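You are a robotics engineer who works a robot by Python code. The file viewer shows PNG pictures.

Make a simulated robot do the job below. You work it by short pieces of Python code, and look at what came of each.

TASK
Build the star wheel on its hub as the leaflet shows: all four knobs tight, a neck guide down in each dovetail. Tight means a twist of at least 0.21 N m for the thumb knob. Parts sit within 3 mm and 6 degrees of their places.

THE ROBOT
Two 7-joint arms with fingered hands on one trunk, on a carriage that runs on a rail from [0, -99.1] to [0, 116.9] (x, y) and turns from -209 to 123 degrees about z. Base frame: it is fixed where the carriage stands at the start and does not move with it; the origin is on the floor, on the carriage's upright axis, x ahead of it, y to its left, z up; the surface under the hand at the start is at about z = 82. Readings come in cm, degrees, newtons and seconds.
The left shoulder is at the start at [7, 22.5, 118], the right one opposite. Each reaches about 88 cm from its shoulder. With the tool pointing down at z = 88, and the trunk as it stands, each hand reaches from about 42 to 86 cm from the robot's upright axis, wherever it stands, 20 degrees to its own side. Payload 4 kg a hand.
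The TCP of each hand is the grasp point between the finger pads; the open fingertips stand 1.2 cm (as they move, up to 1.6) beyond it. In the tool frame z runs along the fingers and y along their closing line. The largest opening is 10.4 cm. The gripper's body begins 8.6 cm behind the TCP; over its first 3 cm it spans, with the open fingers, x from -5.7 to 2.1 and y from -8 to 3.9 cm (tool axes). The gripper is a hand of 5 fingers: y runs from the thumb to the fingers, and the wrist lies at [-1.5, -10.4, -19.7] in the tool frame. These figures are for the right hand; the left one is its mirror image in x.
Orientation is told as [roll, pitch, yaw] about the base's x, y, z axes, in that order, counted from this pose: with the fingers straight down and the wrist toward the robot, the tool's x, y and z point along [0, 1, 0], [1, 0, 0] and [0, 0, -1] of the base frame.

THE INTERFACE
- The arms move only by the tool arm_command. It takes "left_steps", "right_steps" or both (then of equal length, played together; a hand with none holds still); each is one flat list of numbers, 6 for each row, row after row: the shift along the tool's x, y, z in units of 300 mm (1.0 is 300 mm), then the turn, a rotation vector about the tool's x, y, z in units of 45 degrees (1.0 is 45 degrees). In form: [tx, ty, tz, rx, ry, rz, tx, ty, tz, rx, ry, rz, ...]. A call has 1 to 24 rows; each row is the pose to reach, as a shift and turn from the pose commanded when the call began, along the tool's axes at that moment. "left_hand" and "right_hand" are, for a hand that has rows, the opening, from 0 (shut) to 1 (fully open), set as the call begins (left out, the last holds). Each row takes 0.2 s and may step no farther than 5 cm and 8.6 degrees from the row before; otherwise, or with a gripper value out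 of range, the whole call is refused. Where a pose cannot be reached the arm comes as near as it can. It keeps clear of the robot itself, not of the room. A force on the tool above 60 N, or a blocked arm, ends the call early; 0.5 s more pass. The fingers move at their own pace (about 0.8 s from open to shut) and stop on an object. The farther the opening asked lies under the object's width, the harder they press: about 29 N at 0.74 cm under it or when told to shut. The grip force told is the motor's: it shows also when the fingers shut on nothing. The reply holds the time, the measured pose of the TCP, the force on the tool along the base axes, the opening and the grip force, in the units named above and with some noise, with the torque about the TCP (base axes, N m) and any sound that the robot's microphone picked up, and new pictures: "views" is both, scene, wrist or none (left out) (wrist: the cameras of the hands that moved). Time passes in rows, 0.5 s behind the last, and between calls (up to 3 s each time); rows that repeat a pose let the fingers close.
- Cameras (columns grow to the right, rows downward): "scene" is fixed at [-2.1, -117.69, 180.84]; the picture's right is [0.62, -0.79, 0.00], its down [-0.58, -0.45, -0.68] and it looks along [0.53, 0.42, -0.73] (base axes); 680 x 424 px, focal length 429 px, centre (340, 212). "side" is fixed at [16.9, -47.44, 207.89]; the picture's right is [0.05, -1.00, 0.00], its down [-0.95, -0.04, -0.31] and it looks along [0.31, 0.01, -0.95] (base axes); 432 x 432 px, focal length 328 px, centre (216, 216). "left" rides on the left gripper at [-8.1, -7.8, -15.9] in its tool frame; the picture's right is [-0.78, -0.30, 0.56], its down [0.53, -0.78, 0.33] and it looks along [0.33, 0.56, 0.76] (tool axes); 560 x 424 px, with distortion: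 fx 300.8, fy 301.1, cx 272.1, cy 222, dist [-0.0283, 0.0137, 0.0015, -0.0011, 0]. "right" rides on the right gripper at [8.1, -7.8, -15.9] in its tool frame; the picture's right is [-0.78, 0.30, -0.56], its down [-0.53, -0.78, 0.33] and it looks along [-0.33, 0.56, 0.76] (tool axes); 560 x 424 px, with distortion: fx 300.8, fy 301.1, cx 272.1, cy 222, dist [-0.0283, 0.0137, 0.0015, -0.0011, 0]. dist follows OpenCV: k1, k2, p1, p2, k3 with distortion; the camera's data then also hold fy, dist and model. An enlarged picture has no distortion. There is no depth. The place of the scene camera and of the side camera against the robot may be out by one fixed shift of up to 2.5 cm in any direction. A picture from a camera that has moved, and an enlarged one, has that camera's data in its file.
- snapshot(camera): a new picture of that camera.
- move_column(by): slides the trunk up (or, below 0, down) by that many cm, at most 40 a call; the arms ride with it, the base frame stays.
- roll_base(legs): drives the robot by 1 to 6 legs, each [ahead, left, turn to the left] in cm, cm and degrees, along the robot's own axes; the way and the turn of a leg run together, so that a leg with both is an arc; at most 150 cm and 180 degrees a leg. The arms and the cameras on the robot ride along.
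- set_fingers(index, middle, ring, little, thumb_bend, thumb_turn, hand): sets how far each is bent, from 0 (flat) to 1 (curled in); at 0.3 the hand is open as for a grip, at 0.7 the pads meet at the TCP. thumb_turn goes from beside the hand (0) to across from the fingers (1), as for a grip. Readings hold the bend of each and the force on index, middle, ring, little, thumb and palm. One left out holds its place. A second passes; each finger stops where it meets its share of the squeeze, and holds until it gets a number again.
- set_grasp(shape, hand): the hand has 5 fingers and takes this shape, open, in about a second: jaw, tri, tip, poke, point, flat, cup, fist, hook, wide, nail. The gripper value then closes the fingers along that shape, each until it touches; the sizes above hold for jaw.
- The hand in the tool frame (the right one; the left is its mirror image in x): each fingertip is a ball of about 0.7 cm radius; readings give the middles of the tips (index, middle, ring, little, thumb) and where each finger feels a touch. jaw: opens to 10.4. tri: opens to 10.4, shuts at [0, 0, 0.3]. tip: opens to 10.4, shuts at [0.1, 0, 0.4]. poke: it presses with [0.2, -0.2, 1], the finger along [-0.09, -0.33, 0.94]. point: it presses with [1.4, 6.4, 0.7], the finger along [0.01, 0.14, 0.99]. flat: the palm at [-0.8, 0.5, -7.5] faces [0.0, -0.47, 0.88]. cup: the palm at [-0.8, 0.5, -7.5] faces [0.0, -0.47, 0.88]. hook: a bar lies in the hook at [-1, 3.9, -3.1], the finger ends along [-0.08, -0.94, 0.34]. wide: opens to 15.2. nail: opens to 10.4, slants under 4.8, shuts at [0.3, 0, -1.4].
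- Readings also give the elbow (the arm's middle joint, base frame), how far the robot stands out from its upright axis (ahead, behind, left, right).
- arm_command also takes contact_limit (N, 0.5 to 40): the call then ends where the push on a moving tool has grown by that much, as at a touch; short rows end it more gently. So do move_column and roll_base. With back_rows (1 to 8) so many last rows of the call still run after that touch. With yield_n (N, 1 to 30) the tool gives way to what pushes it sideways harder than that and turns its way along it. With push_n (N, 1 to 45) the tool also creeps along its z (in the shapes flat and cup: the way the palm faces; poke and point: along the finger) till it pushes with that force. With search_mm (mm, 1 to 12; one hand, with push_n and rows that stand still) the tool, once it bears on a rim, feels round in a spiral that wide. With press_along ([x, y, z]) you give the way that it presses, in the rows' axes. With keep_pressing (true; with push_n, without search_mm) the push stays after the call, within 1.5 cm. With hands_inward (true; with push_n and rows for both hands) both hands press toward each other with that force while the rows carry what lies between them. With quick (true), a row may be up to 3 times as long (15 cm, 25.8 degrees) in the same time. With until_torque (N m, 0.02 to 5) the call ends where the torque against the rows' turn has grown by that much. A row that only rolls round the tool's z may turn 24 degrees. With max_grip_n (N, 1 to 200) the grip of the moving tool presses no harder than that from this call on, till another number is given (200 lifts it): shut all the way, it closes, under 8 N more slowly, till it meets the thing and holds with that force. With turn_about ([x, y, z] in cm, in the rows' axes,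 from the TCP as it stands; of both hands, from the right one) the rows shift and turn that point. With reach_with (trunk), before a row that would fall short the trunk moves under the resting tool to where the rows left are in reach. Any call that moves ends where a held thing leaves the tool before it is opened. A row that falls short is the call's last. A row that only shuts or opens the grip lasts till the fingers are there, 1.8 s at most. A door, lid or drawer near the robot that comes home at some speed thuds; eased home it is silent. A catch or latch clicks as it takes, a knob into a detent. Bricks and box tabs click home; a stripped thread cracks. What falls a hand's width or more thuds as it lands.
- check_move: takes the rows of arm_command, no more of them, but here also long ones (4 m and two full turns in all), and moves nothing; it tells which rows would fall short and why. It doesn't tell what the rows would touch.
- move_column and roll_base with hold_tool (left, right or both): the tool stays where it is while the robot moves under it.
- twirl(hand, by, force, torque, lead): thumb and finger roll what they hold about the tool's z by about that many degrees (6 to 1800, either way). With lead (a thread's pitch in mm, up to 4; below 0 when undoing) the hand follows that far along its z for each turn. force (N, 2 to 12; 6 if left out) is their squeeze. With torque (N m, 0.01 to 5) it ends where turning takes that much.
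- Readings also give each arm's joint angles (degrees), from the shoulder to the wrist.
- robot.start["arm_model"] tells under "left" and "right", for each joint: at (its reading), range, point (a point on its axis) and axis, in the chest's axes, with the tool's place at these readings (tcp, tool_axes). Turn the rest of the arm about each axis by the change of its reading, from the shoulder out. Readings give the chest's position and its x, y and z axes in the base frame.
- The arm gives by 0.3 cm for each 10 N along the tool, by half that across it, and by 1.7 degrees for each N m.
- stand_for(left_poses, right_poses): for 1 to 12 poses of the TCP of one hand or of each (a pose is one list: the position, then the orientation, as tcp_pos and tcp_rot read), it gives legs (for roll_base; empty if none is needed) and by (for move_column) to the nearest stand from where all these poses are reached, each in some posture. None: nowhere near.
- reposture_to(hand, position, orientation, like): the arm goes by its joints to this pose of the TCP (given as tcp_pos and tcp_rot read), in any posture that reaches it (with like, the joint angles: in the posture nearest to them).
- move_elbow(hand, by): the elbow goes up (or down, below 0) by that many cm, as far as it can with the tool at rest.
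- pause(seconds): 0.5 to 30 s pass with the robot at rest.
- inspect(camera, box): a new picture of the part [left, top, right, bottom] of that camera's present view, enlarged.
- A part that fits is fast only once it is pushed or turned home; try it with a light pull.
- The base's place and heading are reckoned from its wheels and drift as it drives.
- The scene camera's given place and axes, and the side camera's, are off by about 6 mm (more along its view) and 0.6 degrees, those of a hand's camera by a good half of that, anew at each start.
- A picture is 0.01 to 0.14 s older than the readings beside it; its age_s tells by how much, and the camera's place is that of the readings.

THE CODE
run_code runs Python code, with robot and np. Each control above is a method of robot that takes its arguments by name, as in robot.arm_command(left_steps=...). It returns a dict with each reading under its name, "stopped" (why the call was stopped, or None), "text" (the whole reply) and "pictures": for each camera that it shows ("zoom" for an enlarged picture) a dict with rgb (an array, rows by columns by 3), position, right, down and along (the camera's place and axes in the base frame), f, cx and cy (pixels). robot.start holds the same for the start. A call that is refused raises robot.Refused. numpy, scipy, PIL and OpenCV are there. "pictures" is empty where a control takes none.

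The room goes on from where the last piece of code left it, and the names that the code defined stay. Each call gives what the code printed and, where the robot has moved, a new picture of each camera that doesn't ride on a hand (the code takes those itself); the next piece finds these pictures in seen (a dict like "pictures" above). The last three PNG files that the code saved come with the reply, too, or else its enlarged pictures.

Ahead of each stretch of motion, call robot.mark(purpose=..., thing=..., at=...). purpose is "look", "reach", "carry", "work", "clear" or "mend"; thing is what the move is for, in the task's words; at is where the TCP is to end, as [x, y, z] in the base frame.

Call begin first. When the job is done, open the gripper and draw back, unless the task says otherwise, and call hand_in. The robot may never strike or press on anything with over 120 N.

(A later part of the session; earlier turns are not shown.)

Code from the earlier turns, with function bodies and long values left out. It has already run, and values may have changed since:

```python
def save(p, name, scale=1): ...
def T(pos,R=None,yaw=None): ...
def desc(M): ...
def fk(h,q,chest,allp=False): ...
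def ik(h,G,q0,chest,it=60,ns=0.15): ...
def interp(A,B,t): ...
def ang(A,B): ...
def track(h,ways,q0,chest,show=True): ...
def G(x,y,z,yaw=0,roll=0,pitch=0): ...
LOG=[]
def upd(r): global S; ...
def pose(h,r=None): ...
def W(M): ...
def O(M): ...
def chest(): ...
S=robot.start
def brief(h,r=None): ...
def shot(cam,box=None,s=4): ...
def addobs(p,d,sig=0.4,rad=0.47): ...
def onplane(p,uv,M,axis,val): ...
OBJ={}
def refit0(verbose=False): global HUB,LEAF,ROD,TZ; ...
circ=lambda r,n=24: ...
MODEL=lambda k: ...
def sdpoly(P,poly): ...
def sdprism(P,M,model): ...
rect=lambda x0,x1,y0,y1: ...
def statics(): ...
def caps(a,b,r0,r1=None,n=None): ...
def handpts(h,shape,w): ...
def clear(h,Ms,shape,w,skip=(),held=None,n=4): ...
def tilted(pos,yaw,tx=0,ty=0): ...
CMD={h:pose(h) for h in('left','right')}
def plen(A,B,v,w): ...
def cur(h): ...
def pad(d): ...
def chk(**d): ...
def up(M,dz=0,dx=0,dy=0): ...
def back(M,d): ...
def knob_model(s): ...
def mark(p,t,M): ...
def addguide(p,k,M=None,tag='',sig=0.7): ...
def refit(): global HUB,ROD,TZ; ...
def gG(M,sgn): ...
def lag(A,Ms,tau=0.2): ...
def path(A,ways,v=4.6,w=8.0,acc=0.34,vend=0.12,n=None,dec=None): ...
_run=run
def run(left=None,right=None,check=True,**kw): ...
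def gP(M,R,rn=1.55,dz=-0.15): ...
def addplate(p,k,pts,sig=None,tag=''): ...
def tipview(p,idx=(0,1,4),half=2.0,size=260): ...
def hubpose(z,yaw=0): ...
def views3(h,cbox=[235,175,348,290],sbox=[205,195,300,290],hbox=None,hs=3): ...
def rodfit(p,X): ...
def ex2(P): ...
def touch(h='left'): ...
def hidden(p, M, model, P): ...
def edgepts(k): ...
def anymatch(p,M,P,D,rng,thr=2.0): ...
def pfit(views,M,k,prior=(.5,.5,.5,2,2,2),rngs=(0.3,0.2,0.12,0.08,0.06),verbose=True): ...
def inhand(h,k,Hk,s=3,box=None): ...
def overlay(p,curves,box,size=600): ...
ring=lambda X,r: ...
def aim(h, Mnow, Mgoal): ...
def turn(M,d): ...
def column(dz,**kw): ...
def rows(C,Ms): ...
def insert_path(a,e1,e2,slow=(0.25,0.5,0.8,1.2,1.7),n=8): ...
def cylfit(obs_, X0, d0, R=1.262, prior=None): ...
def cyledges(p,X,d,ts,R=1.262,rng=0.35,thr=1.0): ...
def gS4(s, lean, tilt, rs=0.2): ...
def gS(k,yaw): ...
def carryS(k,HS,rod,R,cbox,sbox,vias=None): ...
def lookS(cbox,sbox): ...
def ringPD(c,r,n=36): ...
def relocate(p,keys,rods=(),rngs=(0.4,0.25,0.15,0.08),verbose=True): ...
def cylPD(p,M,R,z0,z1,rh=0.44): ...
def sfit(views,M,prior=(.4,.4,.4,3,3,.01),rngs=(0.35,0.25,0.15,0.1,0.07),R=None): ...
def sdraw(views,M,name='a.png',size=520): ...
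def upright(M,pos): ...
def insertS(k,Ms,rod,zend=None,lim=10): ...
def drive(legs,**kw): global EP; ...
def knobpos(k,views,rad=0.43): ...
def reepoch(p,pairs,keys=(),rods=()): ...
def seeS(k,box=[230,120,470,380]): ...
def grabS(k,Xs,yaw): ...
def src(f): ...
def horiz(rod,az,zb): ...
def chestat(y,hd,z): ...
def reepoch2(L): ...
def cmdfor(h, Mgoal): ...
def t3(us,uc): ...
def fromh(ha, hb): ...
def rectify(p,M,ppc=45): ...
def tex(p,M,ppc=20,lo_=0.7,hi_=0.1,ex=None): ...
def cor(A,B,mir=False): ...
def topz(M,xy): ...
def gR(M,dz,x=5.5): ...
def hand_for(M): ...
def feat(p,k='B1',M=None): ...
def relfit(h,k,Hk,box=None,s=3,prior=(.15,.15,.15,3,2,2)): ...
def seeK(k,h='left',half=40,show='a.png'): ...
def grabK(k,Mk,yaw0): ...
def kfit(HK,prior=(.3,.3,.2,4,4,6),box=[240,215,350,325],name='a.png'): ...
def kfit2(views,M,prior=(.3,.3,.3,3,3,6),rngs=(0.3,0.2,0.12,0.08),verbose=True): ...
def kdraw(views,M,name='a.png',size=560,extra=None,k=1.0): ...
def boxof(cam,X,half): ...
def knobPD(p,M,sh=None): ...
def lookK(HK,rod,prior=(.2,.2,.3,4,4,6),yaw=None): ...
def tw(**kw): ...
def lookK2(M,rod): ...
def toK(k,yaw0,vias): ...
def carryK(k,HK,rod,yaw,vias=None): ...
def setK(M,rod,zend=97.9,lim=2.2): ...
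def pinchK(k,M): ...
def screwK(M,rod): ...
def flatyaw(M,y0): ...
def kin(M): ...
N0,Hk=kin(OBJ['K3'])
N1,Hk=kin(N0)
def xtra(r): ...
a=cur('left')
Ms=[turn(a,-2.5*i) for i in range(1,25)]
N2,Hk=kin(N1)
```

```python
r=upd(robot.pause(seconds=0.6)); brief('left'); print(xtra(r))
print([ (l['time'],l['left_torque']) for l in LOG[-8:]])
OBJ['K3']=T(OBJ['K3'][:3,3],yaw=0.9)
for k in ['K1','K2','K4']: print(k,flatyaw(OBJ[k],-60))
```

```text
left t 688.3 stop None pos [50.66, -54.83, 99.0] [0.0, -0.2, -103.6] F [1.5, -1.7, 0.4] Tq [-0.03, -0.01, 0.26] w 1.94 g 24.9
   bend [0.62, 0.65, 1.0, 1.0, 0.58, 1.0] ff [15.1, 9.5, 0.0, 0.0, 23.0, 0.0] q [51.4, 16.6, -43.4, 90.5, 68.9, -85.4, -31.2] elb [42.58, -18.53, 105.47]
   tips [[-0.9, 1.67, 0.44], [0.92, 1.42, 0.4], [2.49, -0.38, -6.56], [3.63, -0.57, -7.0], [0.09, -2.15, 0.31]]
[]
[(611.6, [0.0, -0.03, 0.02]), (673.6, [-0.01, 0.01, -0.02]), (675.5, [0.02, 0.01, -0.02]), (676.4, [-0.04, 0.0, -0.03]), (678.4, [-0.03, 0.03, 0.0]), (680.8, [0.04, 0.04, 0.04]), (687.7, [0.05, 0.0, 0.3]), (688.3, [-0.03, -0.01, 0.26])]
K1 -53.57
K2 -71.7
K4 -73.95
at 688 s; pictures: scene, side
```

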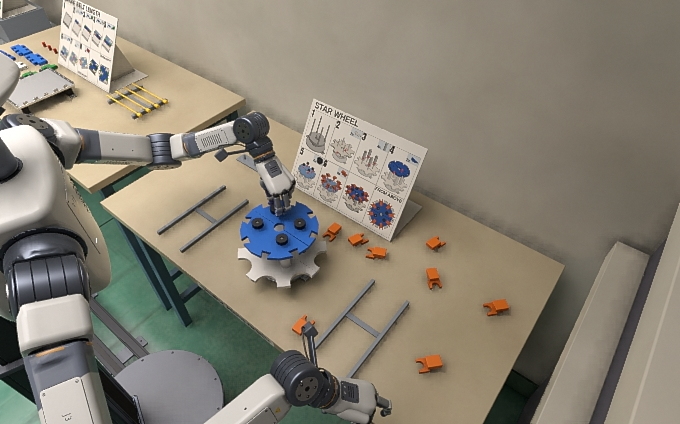

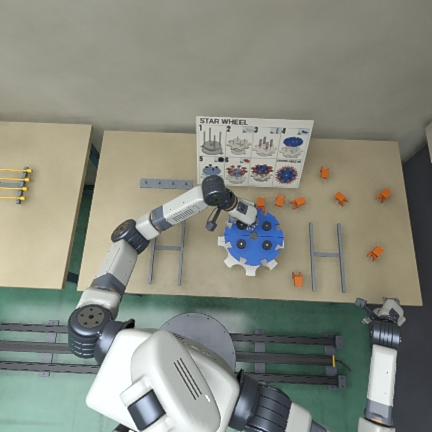

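```python
a=cur('left'); mark('work','knob',a)
Ms=[turn(a,-d) for d in (2,4,6,7.5,7.5,7.5)]
r=run(left=Ms,until_torque=0.12,check=False); touch('left')
N3,Hk=kin(N2)
```

```text
left t 689.5 stop None pos [50.65, -54.81, 98.99] [0.1, -0.3, -111.1] F [2.3, -2.1, 0.0] Tq [-0.01, 0.0, 0.31] w 1.96 g 25.4
   bend [0.62, 0.65, 1.0, 1.0, 0.59, 1.0] ff [12.9, 14.5, 0.0, 0.1, 22.4, 0.1] q [52.8, 15.8, -43.6, 87.2, 72.9, -87.4, -39.1] elb [42.86, -19.12, 106.05]
   tips [[-1.04, 1.66, 0.43], [0.97, 1.39, 0.28], [2.49, -0.38, -6.56], [3.63, -0.57, -7.0], [-0.09, -2.08, 0.3]]
   off target [-0.01  0.02 -0.01] 0.1
   >> ["left joints allow a turn about the tool's z of: [130.0, -110.0]"]
   ['left_touch: [[-0.88, 1.39, 0.45], [0.7, 1.16, 0.37], -, -, [-0.11, -1.61, 0.31]]']
  knob bottom [ 50.31 -54.7   97.66] top [ 50.31 -54.71  99.57] tilt [ 0.2 -0.1] yaw 0.2 [('le', 126, 0.08)]
  in tool [-0.26  0.05  1.33]
at 690 s; pictures: scene, side, a.png
```

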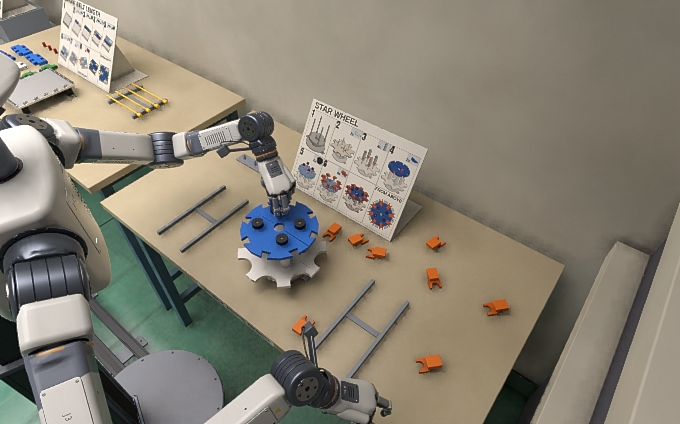

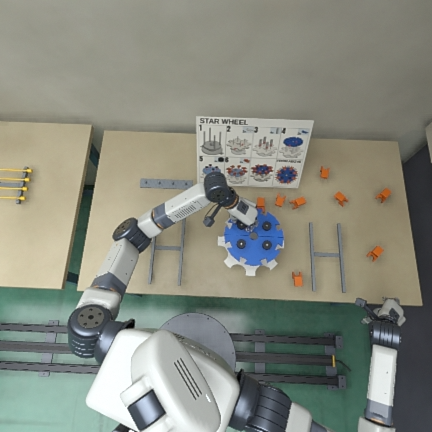

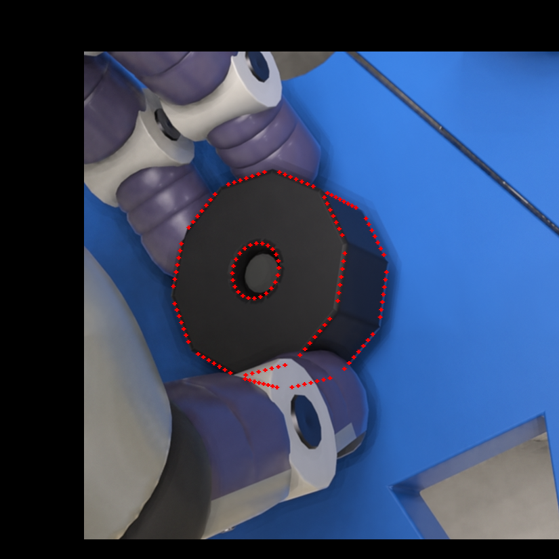

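```python
OBJ['K3']=T(OBJ['K3'][:3,3],yaw=0.3)
def nextknob(k,y0=-60,dxy=(0,0)):
    a=cur('left'); K=OBJ[k]; yw=flatyaw(K,y0); g=G(K[0,3]+dxy[0],K[1,3]+dxy[1],99.08,yw)
    u0=up(a,2.9); u1=up(g,2.9)
    Ms=[a,a]+path(a,[(u0,1.0),(u1,1.0),g],v=3.0,w=8.0,acc=0.3,dec=0.2)+[g]
    print(len(Ms),clear('left',lag(a,Ms)[8:],'tri',0.42,n=5))
    return g,Ms
g,Ms=nextknob('K1')
print([desc(M)[[0,1,2,5]].tolist() for M in Ms])
print(robot.check_move(left_steps=rows(CMD['left'],[O(g),O(turn(g,-35)),O(turn(g,-70))]))['text'])
```

```text
15 [(-1.31, 'K1', 25, [0.0, -0.9, 0.2]), (-0.24, 'rodNR', 25, [0.0, -0.9, 0.2]), (0.46, 'B1', 25, [1.0, 0.9, 0.4]), (0.54, 'K3', 0, [-0.7, 0.9, 0.4]), (0.82, 'rodFL', 0, [0.0, -0.9, 0.2])]
[[50.58, -54.76, 99.0, -21.17], [50.58, -54.76, 99.0, -21.17], [50.58, -54.76, 99.81, -21.17], [50.53, -54.82, 101.53, -20.76], [49.69, -55.86, 101.91, -13.87], [48.71, -57.06, 101.92, -5.84], [47.73, -58.27, 101.93, 2.18], [46.75, -59.47, 101.94, 10.21], [45.77, -60.68, 101.95, 18.24], [44.8, -61.87, 101.97, 26.14], [43.99, -62.86, 101.97, 32.74], [43.54, -63.41, 101.01, 36.43], [43.54, -63.41, 99.74, 36.43], [43.54, -63.41, 99.08, 36.43], [43.54, -63.41, 99.08, 36.43]]
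every row is in reach
left fingertips at the last pose, as now bent (base frame): [[41.7, -64.3, 98.8], [43.5, -65.2, 98.9], [45.7, -64.5, 105.8], [46.8, -65.0, 106.2], [44.5, -61.7, 98.9]]
at 690 s; pictures: scene, side
```

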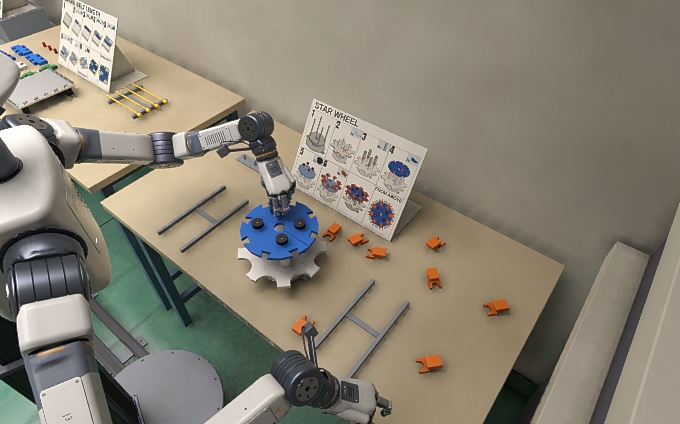

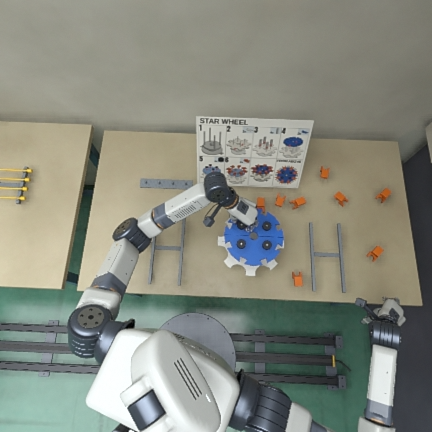

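```python
def nextknob(k,y0=-60,dxy=(0,0)):
    a=cur('left'); K=OBJ[k]; yw=flatyaw(K,y0); g=G(K[0,3]+dxy[0],K[1,3]+dxy[1],99.08,yw)
    u0=up(a,2.9); u1=up(g,2.9)
    Ms=[a,a]+path(a,[(u0,1.0),(u1,0.8),g],v=2.6,w=8.0,acc=0.3,dec=0.12)+[g]
    c=clear('left',lag(a,Ms)[6:],'tri',4.4,n=5); print(len(Ms),c)
    return g,Ms,c
g,Ms,c=nextknob('K1')
if c[0][0]>0.3:
    mark('reach','knob',g)
    r=run(left=Ms,lw=0.43); touch('left')
    N0,Hk=kin(OBJ['K1'])
```

```text
16 [(0.45, 'B1', 29, [1.0, 2.9, 0.4]), (0.56, 'K3', 0, [0.0, -2.9, 0.2]), (0.61, 'K1', 21, [-0.7, 2.9, 0.4]), (0.87, 'B2', 29, [1.0, 2.9, 0.4]), (1.43, 'K2', 12, [1.0, 2.9, 0.4])]
left t 694.1 stop None pos [43.61, -63.41, 99.17] [0.0, 0.0, -53.7] F [0.8, 0.8, -0.2] Tq [-0.02, 0.01, 0.0] w 4.55 g 0.1
   bend [0.52, 0.53, 0.95, 0.96, 0.52, 1.0] ff [0.1, 0.0, 0.0, 0.0, 0.1, 0.1] q [48.1, 2.4, -55.2, 101.9, 25.0, -92.0, 33.0] elb [38.79, -26.13, 102.92]
   tips [[-0.97, 3.04, 0.4], [0.96, 2.96, 0.42], [2.49, -0.64, -5.61], [3.62, -0.8, -6.18], [0.03, -3.13, 0.31]]
   off target [-0.02  0.08  0.09] 0.2
   >> ["left joints allow a turn about the tool's z of: [150.0, -50.0]"]
   []
  knob bottom [ 43.55 -63.5   97.42] top [ 43.55 -63.5   99.34] tilt [0.1 0.1] yaw 1.0 [('le', 145, 0.1)]
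  in tool [-0.08  0.15  1.75]
at 694 s; pictures: scene, side, a.png
```

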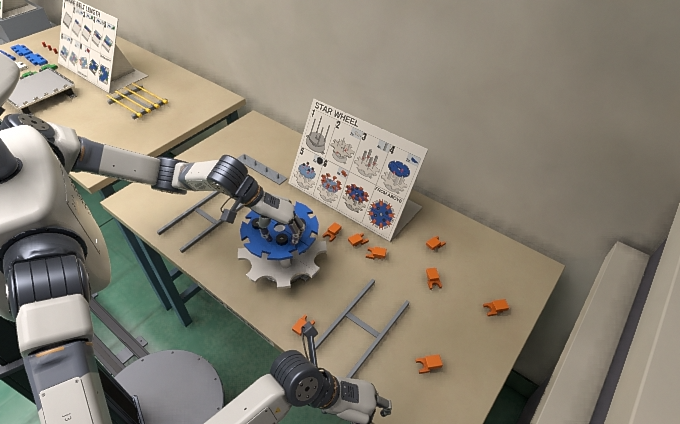

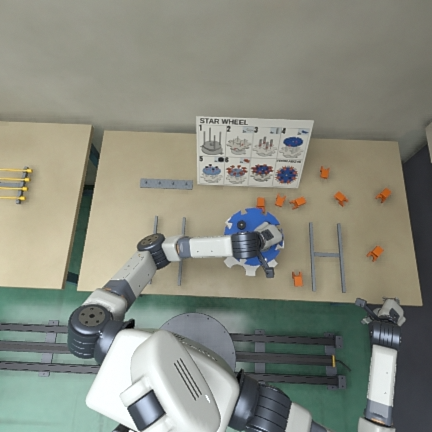

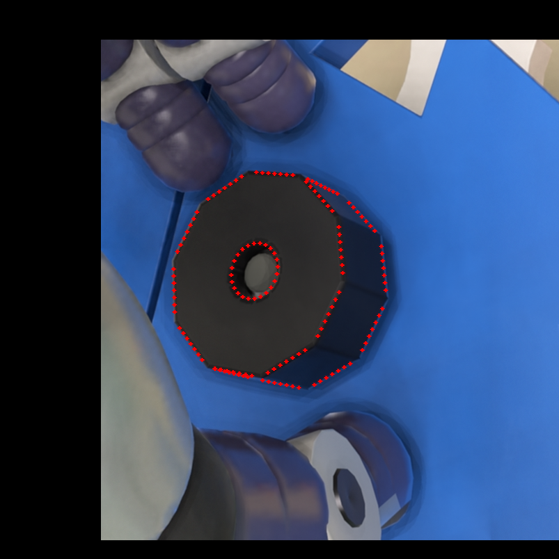

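```python
def tighten(N0,dz=0.0,ut=0.30,step=2.8):
    a=up(cur('left'),dz); mark('work','knob',a)
    r=run(left=[a]*5,lw=0.0,max_grip_n=28,check=False); touch('left')
    ff=S['left_finger forces']
    if ff[4]<14 or min(ff[0],ff[1])<4: print('grip not built'); return None
    a=cur('left'); Ms=[turn(a,-step*i) for i in range(1,23)]; Ms+=[Ms[-1]]*2
    r=run(left=Ms,until_torque=ut,check=False); touch('left')
    N,Hk=kin(N0); return N
N1=tighten(OBJ['K1'],dz=-0.08)
```

```text
left t 696.2 stop None pos [43.41, -63.64, 98.99] [0.0, -0.1, -53.8] F [-1.8, -3.3, -0.1] Tq [-0.02, -0.05, -0.01] w 1.89 g 27.6
   bend [0.63, 0.62, 1.0, 1.0, 0.6, 1.0] ff [12.4, 15.0, 0.1, 0.0, 23.7, 0.0] q [48.0, 2.4, -55.3, 101.9, 24.8, -91.7, 33.0] elb [38.79, -26.13, 102.92]
   tips [[-1.18, 1.56, 0.41], [0.87, 1.74, 0.43], [2.39, -0.58, -6.42], [3.53, -0.67, -7.02], [-0.15, -1.97, 0.28]]
   off target [-0.21 -0.18 -0.04] 0.25
   >> ["left joints allow a turn about the tool's z of: [150.0, -50.0]"]
   ['left_touch: [[-0.79, 1.21, 0.41], [0.73, 1.45, 0.41], -, -, [0.15, -1.48, 0.27]]']
left t 701.6 stop stopped in row 15 (left hand): the torque grew by the amount asked; the commanded pose is now the measured one pos [43.18, -63.46, 98.96] [-0.1, 0.0, -91.0] F [-2.3, 1.2, 0.6] Tq [-0.02, 0.02, 0.34] w 1.91 g 28.0
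   bend [0.63, 0.62, 1.0, 1.0, 0.6, 1.0] ff [11.7, 19.8, 0.0, 0.1, 30.0, 0.0] q [51.7, 6.6, -52.6, 94.9, 52.8, -81.2, -5.3] elb [41.05, -24.54, 104.68]
   tips [[-0.8, 1.53, 0.41], [1.01, 1.79, 0.43], [2.51, -0.55, -6.52], [3.71, -0.51, -7.05], [0.13, -2.02, 0.3]]
   off target [-0.44 -0.   -0.07] 24.17
   >> ["left joints allow a turn about the tool's z of: [120.0, -80.0]", 'stopped in row 15 (left hand): the torque grew by the amount asked; the commanded pose is now the measured one']
   ['left_touch: [[-0.49, 1.34, 0.42], [0.91, 1.48, 0.32], -, -, [0.28, -1.6, 0.32]]']
  knob bottom [ 43.59 -63.49  97.55] top [ 43.6  -63.49  99.47] tilt [ 0.  -0.1] yaw 4.4 [('le', 133, 0.11)]
  in tool [0.51 0.1  1.41]
at 702 s; pictures: scene, side, a.png
```

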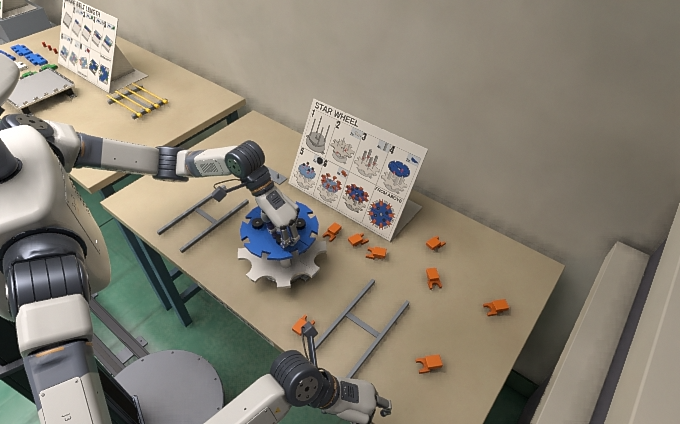

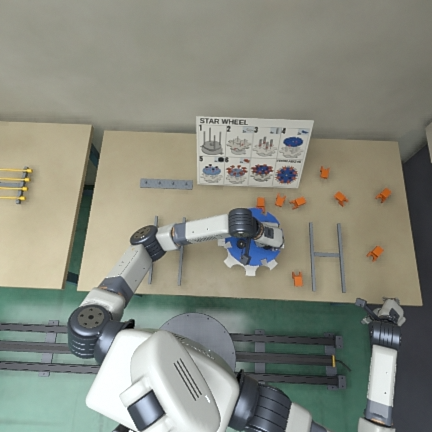

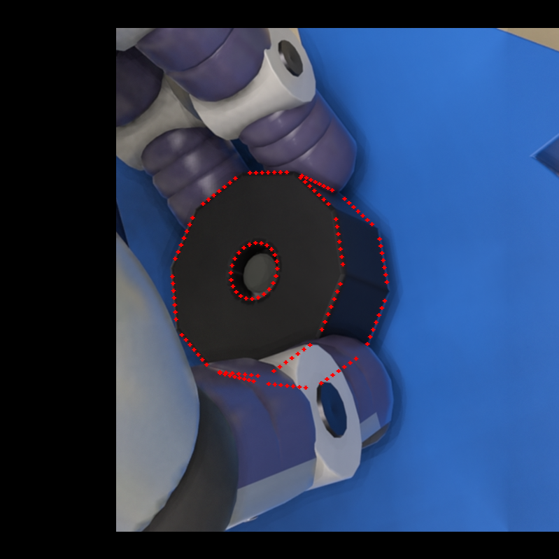

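```python
OBJ['K1']=T(OBJ['K1'][:3,3],yaw=4.4)
g,Ms,c=nextknob('K2')
print(robot.check_move(left_steps=rows(CMD['left'],[O(g),O(turn(g,-30)),O(turn(g,-62))]))['text'])
if c[0][0]>0.25:
    mark('reach','knob',g)
    r=run(left=Ms,lw=0.43); touch('left')
    N0,Hk=kin(OBJ['K2'])
```

```text
12 [(0.49, 'B2', 21, [1.0, 2.9, 0.4]), (0.63, 'K2', 13, [1.0, 2.9, 0.4]), (0.7, 'K1', 0, [0.0, -2.9, 0.2]), (1.07, 'B1', 0, [1.0, 2.9, 0.4]), (1.77, 'rodNR', 0, [0.0, -2.9, 0.2])]
every row is in reach
left fingertips at the last pose, as now bent (base frame): [[49.0, -64.0, 98.8], [50.1, -65.5, 98.8], [52.8, -64.9, 105.7], [53.6, -65.7, 106.2], [52.1, -62.1, 98.9]]
left t 705.1 stop None pos [50.63, -63.41, 99.22] [0.2, -0.1, -72.0] F [0.1, 0.3, 0.5] Tq [-0.04, -0.02, -0.02] w 4.61 g 0.1
   bend [0.52, 0.53, 0.95, 0.96, 0.51, 1.0] ff [0.1, 0.1, 0.1, 0.0, 0.1, 0.1] q [53.7, 6.5, -50.4, 88.2, 43.4, -79.4, 6.1] elb [41.47, -24.78, 105.87]
   tips [[-0.95, 3.04, 0.41], [0.91, 2.99, 0.32], [2.51, -0.6, -5.48], [3.56, -0.81, -6.27], [-0.05, -3.02, 0.37]]
   off target [0.16 0.03 0.14] 0.43
   >> ["left joints allow a turn about the tool's z of: [90.0, -80.0]"]
   []
  knob bottom [ 50.49 -63.47  97.51] top [ 50.49 -63.46  99.43] tilt [0. 0.] yaw 18.2 [('le', 145, 0.09)]
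  in tool [-0.1   0.1   1.71]
at 705 s; pictures: scene, side, a.png
```

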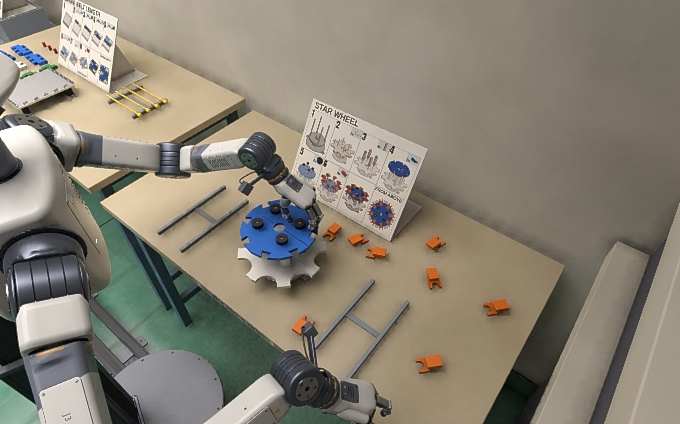

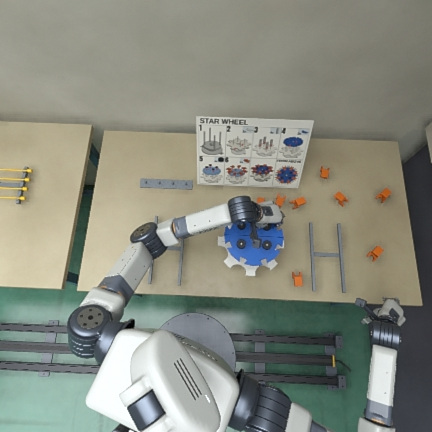

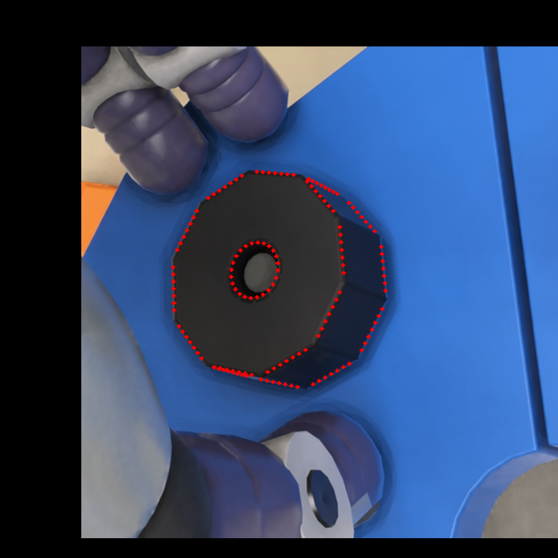

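```python
N1=tighten(OBJ['K2'],dz=-0.08)
```

```text
left t 707.2 stop None pos [50.78, -63.52, 99.15] [0.2, -0.1, -71.8] F [1.9, -0.3, -0.5] Tq [-0.07, -0.03, 0.04] w 2.09 g 20.3
   bend [0.62, 0.65, 1.0, 1.0, 0.58, 1.0] ff [10.6, 7.3, 0.0, 0.0, 16.9, 0.0] q [53.7, 6.5, -50.4, 88.2, 43.4, -79.4, 6.1] elb [41.34, -24.67, 105.7]
   tips [[-0.96, 1.66, 0.34], [1.01, 1.41, 0.32], [2.49, -0.7, -6.31], [3.6, -0.73, -6.81], [-0.08, -2.07, 0.17]]
   off target [ 0.25 -0.09  0.1 ] 0.15
   >> ["left joints allow a turn about the tool's z of: [90.0, -80.0]"]
   ['left_touch: [[-0.8, 1.32, 0.42], [0.54, 1.13, 0.43], -, -, [-0.13, -1.7, 0.21]]']
left t 713.3 stop stopped in row 16 (left hand): the torque grew by the amount asked; the commanded pose is now the measured one pos [50.84, -63.73, 99.17] [0.1, -0.7, -112.3] F [1.3, -2.6, -0.5] Tq [0.0, -0.03, 0.33] w 1.86 g 27.7
   bend [0.61, 0.66, 1.0, 1.0, 0.58, 1.0] ff [17.5, 15.9, 0.0, 0.1, 25.5, 0.0] q [59.9, 3.7, -48.3, 70.0, 71.4, -82.6, -42.5] elb [42.94, -26.97, 109.13]
   tips [[-0.67, 1.74, 0.45], [1.01, 1.34, 0.43], [2.6, -0.45, -6.66], [3.69, -0.58, -7.03], [0.02, -2.07, 0.21]]
   off target [ 0.22 -0.27  0.09] 21.09
   >> ["left joints allow a turn about the tool's z of: [50.0, -120.0]", 'stopped in row 16 (left hand): the torque grew by the amount asked; the commanded pose is now the measured one']
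   ['left_touch: [[-0.79, 1.34, 0.42], [0.56, 0.89, 0.5], -, -, [-0.02, -1.57, 0.12]]']
  knob bottom [ 50.29 -63.51  97.57] top [ 50.3  -63.51  99.48] tilt [ 0.1 -0. ] yaw 28.8 [('le', 137, 0.09)]
  in tool [-0.48  0.01  1.6 ]
at 713 s; pictures: scene, side, a.png
```

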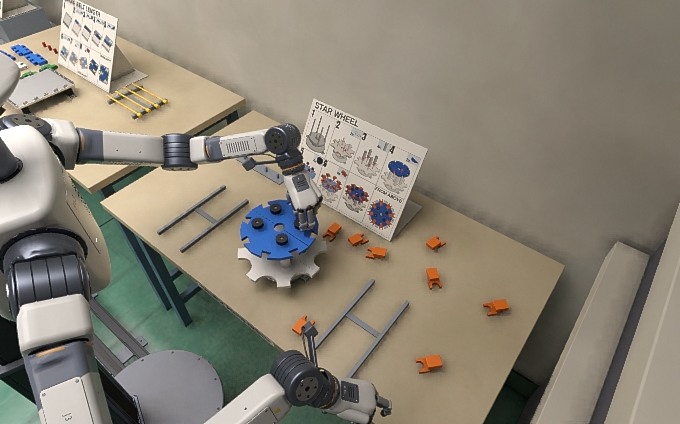

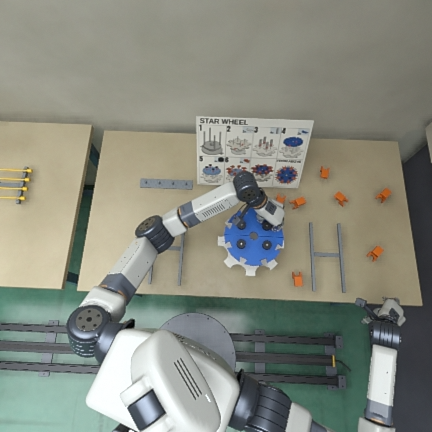

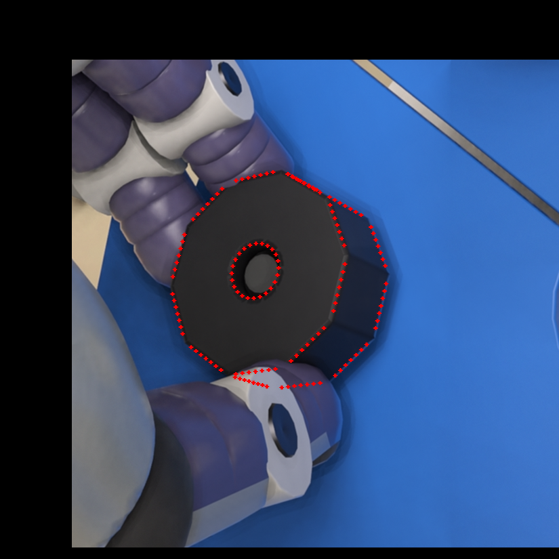

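```python
OBJ['K2']=T(OBJ['K2'][:3,3],yaw=28.8)
g,Ms,c=nextknob('K4',y0=-70)
print(robot.check_move(left_steps=rows(CMD['left'],[O(g),O(turn(g,-30)),O(turn(g,-62))]))['text'])
if c[0][0]>0.25:
    mark('reach','knob',g)
    r=run(left=Ms,lw=0.43); touch('left')
    N0,Hk=kin(OBJ['K4'])
```

```text
14 [(0.34, 'K4', 16, [0.0, -2.9, 0.2]), (0.46, 'B1', 25, [1.0, 2.9, 0.4]), (0.51, 'K2', 0, [0.0, -2.9, 0.2]), (1.24, 'rodNL', 14, [0.0, -2.9, 0.2]), (1.35, 'B2', 0, [0.0, -2.9, 0.2])]
every row is in reach
left fingertips at the last pose, as now bent (base frame): [[41.8, -55.3, 98.7], [43.3, -56.1, 98.7], [45.6, -56.1, 105.7], [46.6, -56.9, 106.2], [45.0, -53.2, 98.9]]
left t 717.1 stop None pos [43.7, -54.61, 99.15] [0.2, -0.1, -74.6] F [-0.2, 0.2, -0.4] Tq [0.02, -0.01, 0.01] w 4.63 g 0.0
   bend [0.53, 0.53, 0.95, 0.96, 0.51, 1.0] ff [0.0, 0.1, 0.1, 0.1, 0.0, 0.1] q [44.8, 18.7, -49.2, 114.0, 45.2, -86.5, 12.1] elb [40.31, -16.29, 102.58]
   tips [[-0.92, 2.98, 0.36], [0.85, 3.05, 0.49], [2.48, -0.59, -5.52], [3.66, -0.8, -6.18], [0.04, -2.91, 0.3]]
   off target [0.08 0.11 0.07] 0.75
   >> ["left joints allow a turn about the tool's z of: [190.0, -60.0]"]
   []
  knob bottom [ 43.6  -54.61  97.56] top [ 43.6  -54.61  99.47] tilt [ 0.1 -0. ] yaw 16.7 [('le', 145, 0.1)]
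  in tool [-0.05  0.07  1.59]
at 717 s; pictures: scene, side, a.png
```

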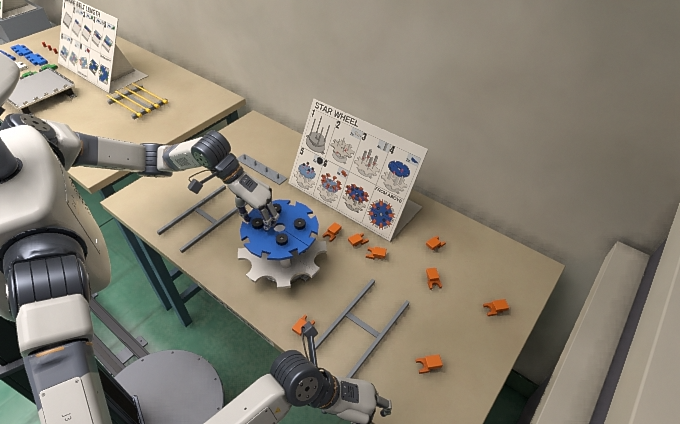

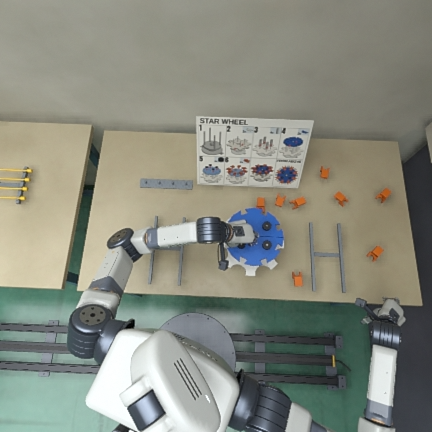

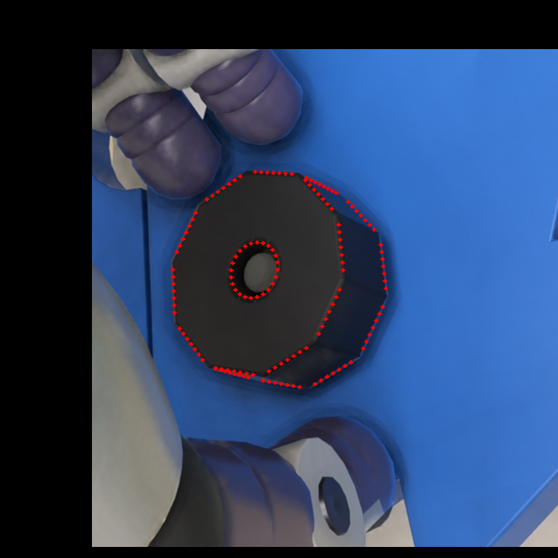

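```python
N1=tighten(OBJ['K4'],dz=-0.05)
```

```text
left t 719.7 stop None pos [43.74, -54.64, 99.12] [0.2, -0.2, -74.6] F [2.9, -0.2, 1.0] Tq [0.0, -0.01, -0.03] w 2.18 g 28.3
   bend [0.61, 0.63, 1.0, 1.0, 0.59, 1.0] ff [13.6, 14.6, 0.1, 0.0, 24.9, 0.1] q [44.8, 18.7, -49.2, 114.0, 45.2, -86.3, 12.0] elb [40.31, -16.29, 102.58]
   tips [[-0.92, 1.82, 0.41], [0.9, 1.69, 0.41], [2.52, -0.49, -6.46], [3.75, -0.68, -6.97], [-0.01, -1.98, 0.17]]
   off target [0.09 0.04 0.07] 0.51
   >> ["left joints allow a turn about the tool's z of: [190.0, -60.0]"]
   ['left_touch: [[-0.85, 1.47, 0.39], [0.71, 1.28, 0.38], -, -, [-0.07, -1.52, 0.27]]']
left t 723.6 stop stopped in row 10 (left hand): the torque grew by the amount asked; the commanded pose is now the measured one pos [44.0, -54.65, 99.13] [0.1, -0.2, -99.0] F [4.0, -1.0, -0.1] Tq [-0.05, -0.01, 0.3] w 2.09 g 28.2
   bend [0.61, 0.64, 1.0, 1.0, 0.59, 1.0] ff [14.8, 14.2, 0.1, 0.1, 25.4, 0.0] q [48.2, 19.6, -48.5, 105.9, 64.0, -83.0, -14.8] elb [41.46, -16.57, 104.07]
   tips [[-0.81, 1.82, 0.4], [0.97, 1.5, 0.28], [2.56, -0.36, -6.67], [3.75, -0.65, -7.08], [0.16, -1.93, 0.16]]
   off target [0.35 0.03 0.08] 36.74
   >> ["left joints allow a turn about the tool's z of: [170.0, -80.0]", 'stopped in row 10 (left hand): the torque grew by the amount asked; the commanded pose is now the measured one']
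   ['left_touch: [[-0.82, 1.49, 0.5], [0.78, 1.16, 0.3], -, -, [0.1, -1.63, 0.23]]']
  knob bottom [ 43.47 -54.7   97.63] top [ 43.47 -54.71  99.54] tilt [-0.  -0.1] yaw 5.4 [('le', 138, 0.13)]
  in tool [-0.43  0.19  1.5 ]
at 724 s; pictures: scene, side, a.png
```

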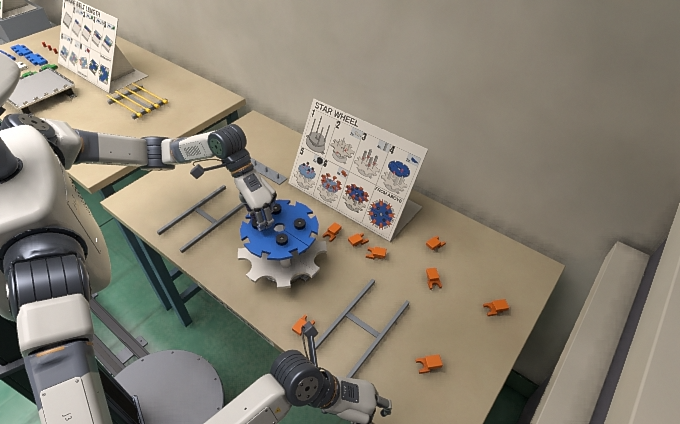

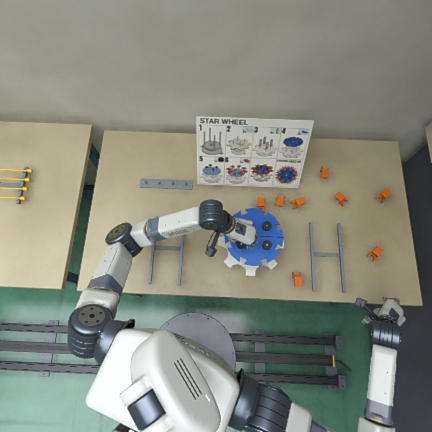

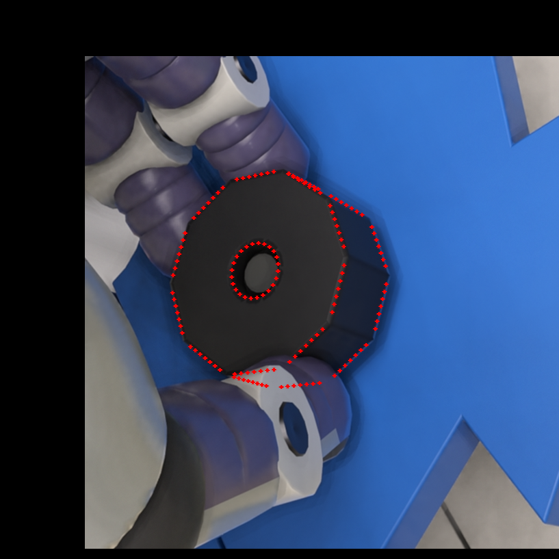

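```python
a=cur('left'); mark('work','knob',a)
Ms=[turn(up(a,0,-0.4*min(1,i/3),0.05*min(1,i/3)),-d) for i,d in zip(range(1,8),(1.5,3,4.5,6,7,7,7))]
r=run(left=Ms,until_torque=0.09,check=False); touch('left')
N3,Hk=kin(N1)
```

```text
left t 725.0 stop None pos [43.73, -54.71, 99.05] [0.5, -0.7, -105.6] F [7.9, -2.8, -1.2] Tq [-0.08, -0.04, 0.31] w 2.09 g 28.0
   bend [0.61, 0.64, 1.0, 1.0, 0.59, 1.0] ff [14.1, 16.6, 0.0, 0.0, 25.0, 0.0] q [48.9, 19.5, -48.5, 104.2, 68.2, -83.3, -21.8] elb [41.56, -16.49, 104.6]
   tips [[-0.81, 1.82, 0.4], [0.98, 1.5, 0.32], [2.56, -0.36, -6.67], [3.75, -0.65, -7.08], [0.29, -1.93, 0.14]]
   off target [ 0.13 -0.11 -0.08] 0.76
   >> ["left joints allow a turn about the tool's z of: [160.0, -90.0]"]
   ['left_touch: [[-0.64, 1.5, 0.42], [0.85, 1.16, 0.34], -, -, [0.18, -1.36, 0.15]]']
  knob bottom [ 43.55 -54.63  97.62] top [ 43.54 -54.63  99.53] tilt [-0.  -0.1] yaw -2.4 [('le', 137, 0.13)]
  in tool [-0.12  0.01  1.43]
at 725 s; pictures: scene, side, a.png
```

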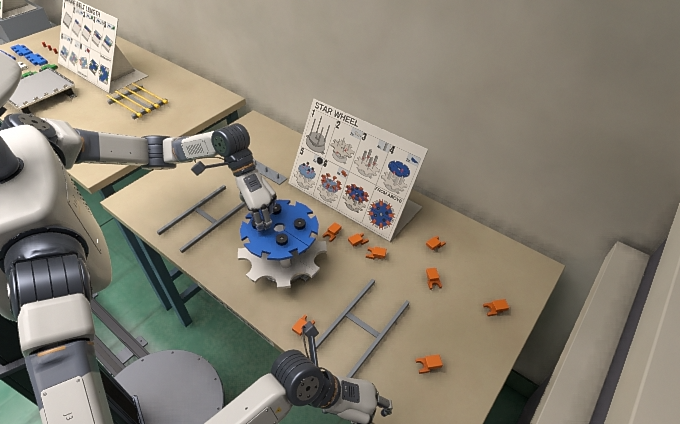

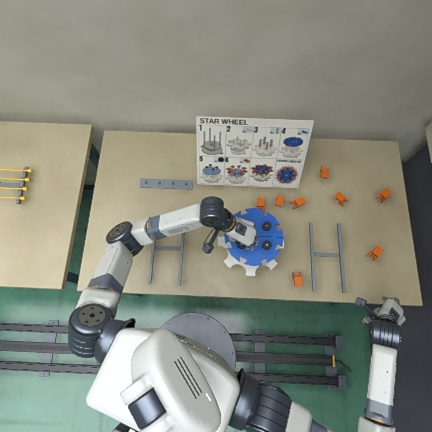

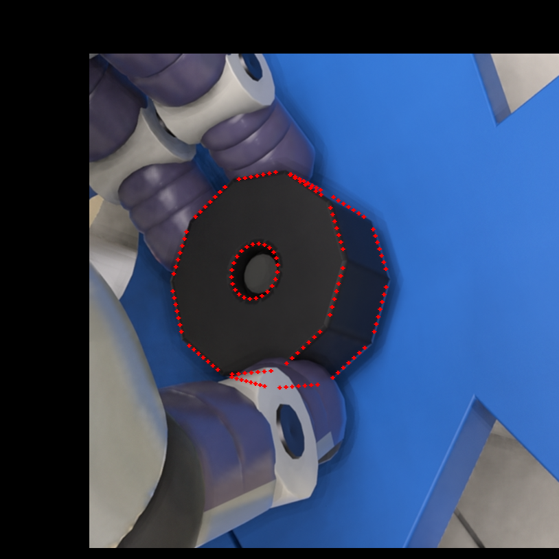

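```python
a=cur('left'); mark('work','knob',a)
Ms=[turn(up(a,0,0.6*min(1,i/3),-0.22*min(1,i/3)),-d) for i,d in zip(range(1,8),(1.2,2.4,3.6,4.5,4.5,4.5,4.5))]
r=run(left=Ms,until_torque=0.09,check=False); touch('left')
N4,Hk=kin(N3)
```

```text
left t 726.9 stop None pos [43.95, -54.76, 99.22] [0.2, -0.3, -110.6] F [-0.7, 0.0, 0.0] Tq [-0.03, -0.01, 0.32] w 2.06 g 28.1
   bend [0.6, 0.65, 1.0, 1.0, 0.59, 1.0] ff [15.8, 10.9, 0.1, 0.0, 24.6, 0.0] q [50.3, 18.7, -48.7, 100.9, 71.7, -84.6, -27.7] elb [42.2, -17.23, 105.04]
   tips [[-0.8, 2.05, 0.4], [1.0, 1.49, 0.23], [2.56, -0.36, -6.67], [3.75, -0.65, -7.08], [0.08, -1.91, 0.14]]
   off target [-0.25  0.06  0.09] 0.17
   >> ["left joints allow a turn about the tool's z of: [150.0, -100.0]"]
   ['left_touch: [[-0.74, 1.53, 0.32], [0.67, 1.11, 0.24], -, -, [0.0, -1.53, 0.23]]']
  knob bottom [ 43.41 -54.61  97.48] top [ 43.41 -54.61  99.4 ] tilt [-0.  -0.1] yaw -3.2 [('le', 127, 0.07)]
  in tool [-0.46  0.08  1.74]
at 727 s; pictures: scene, side, a.png
```

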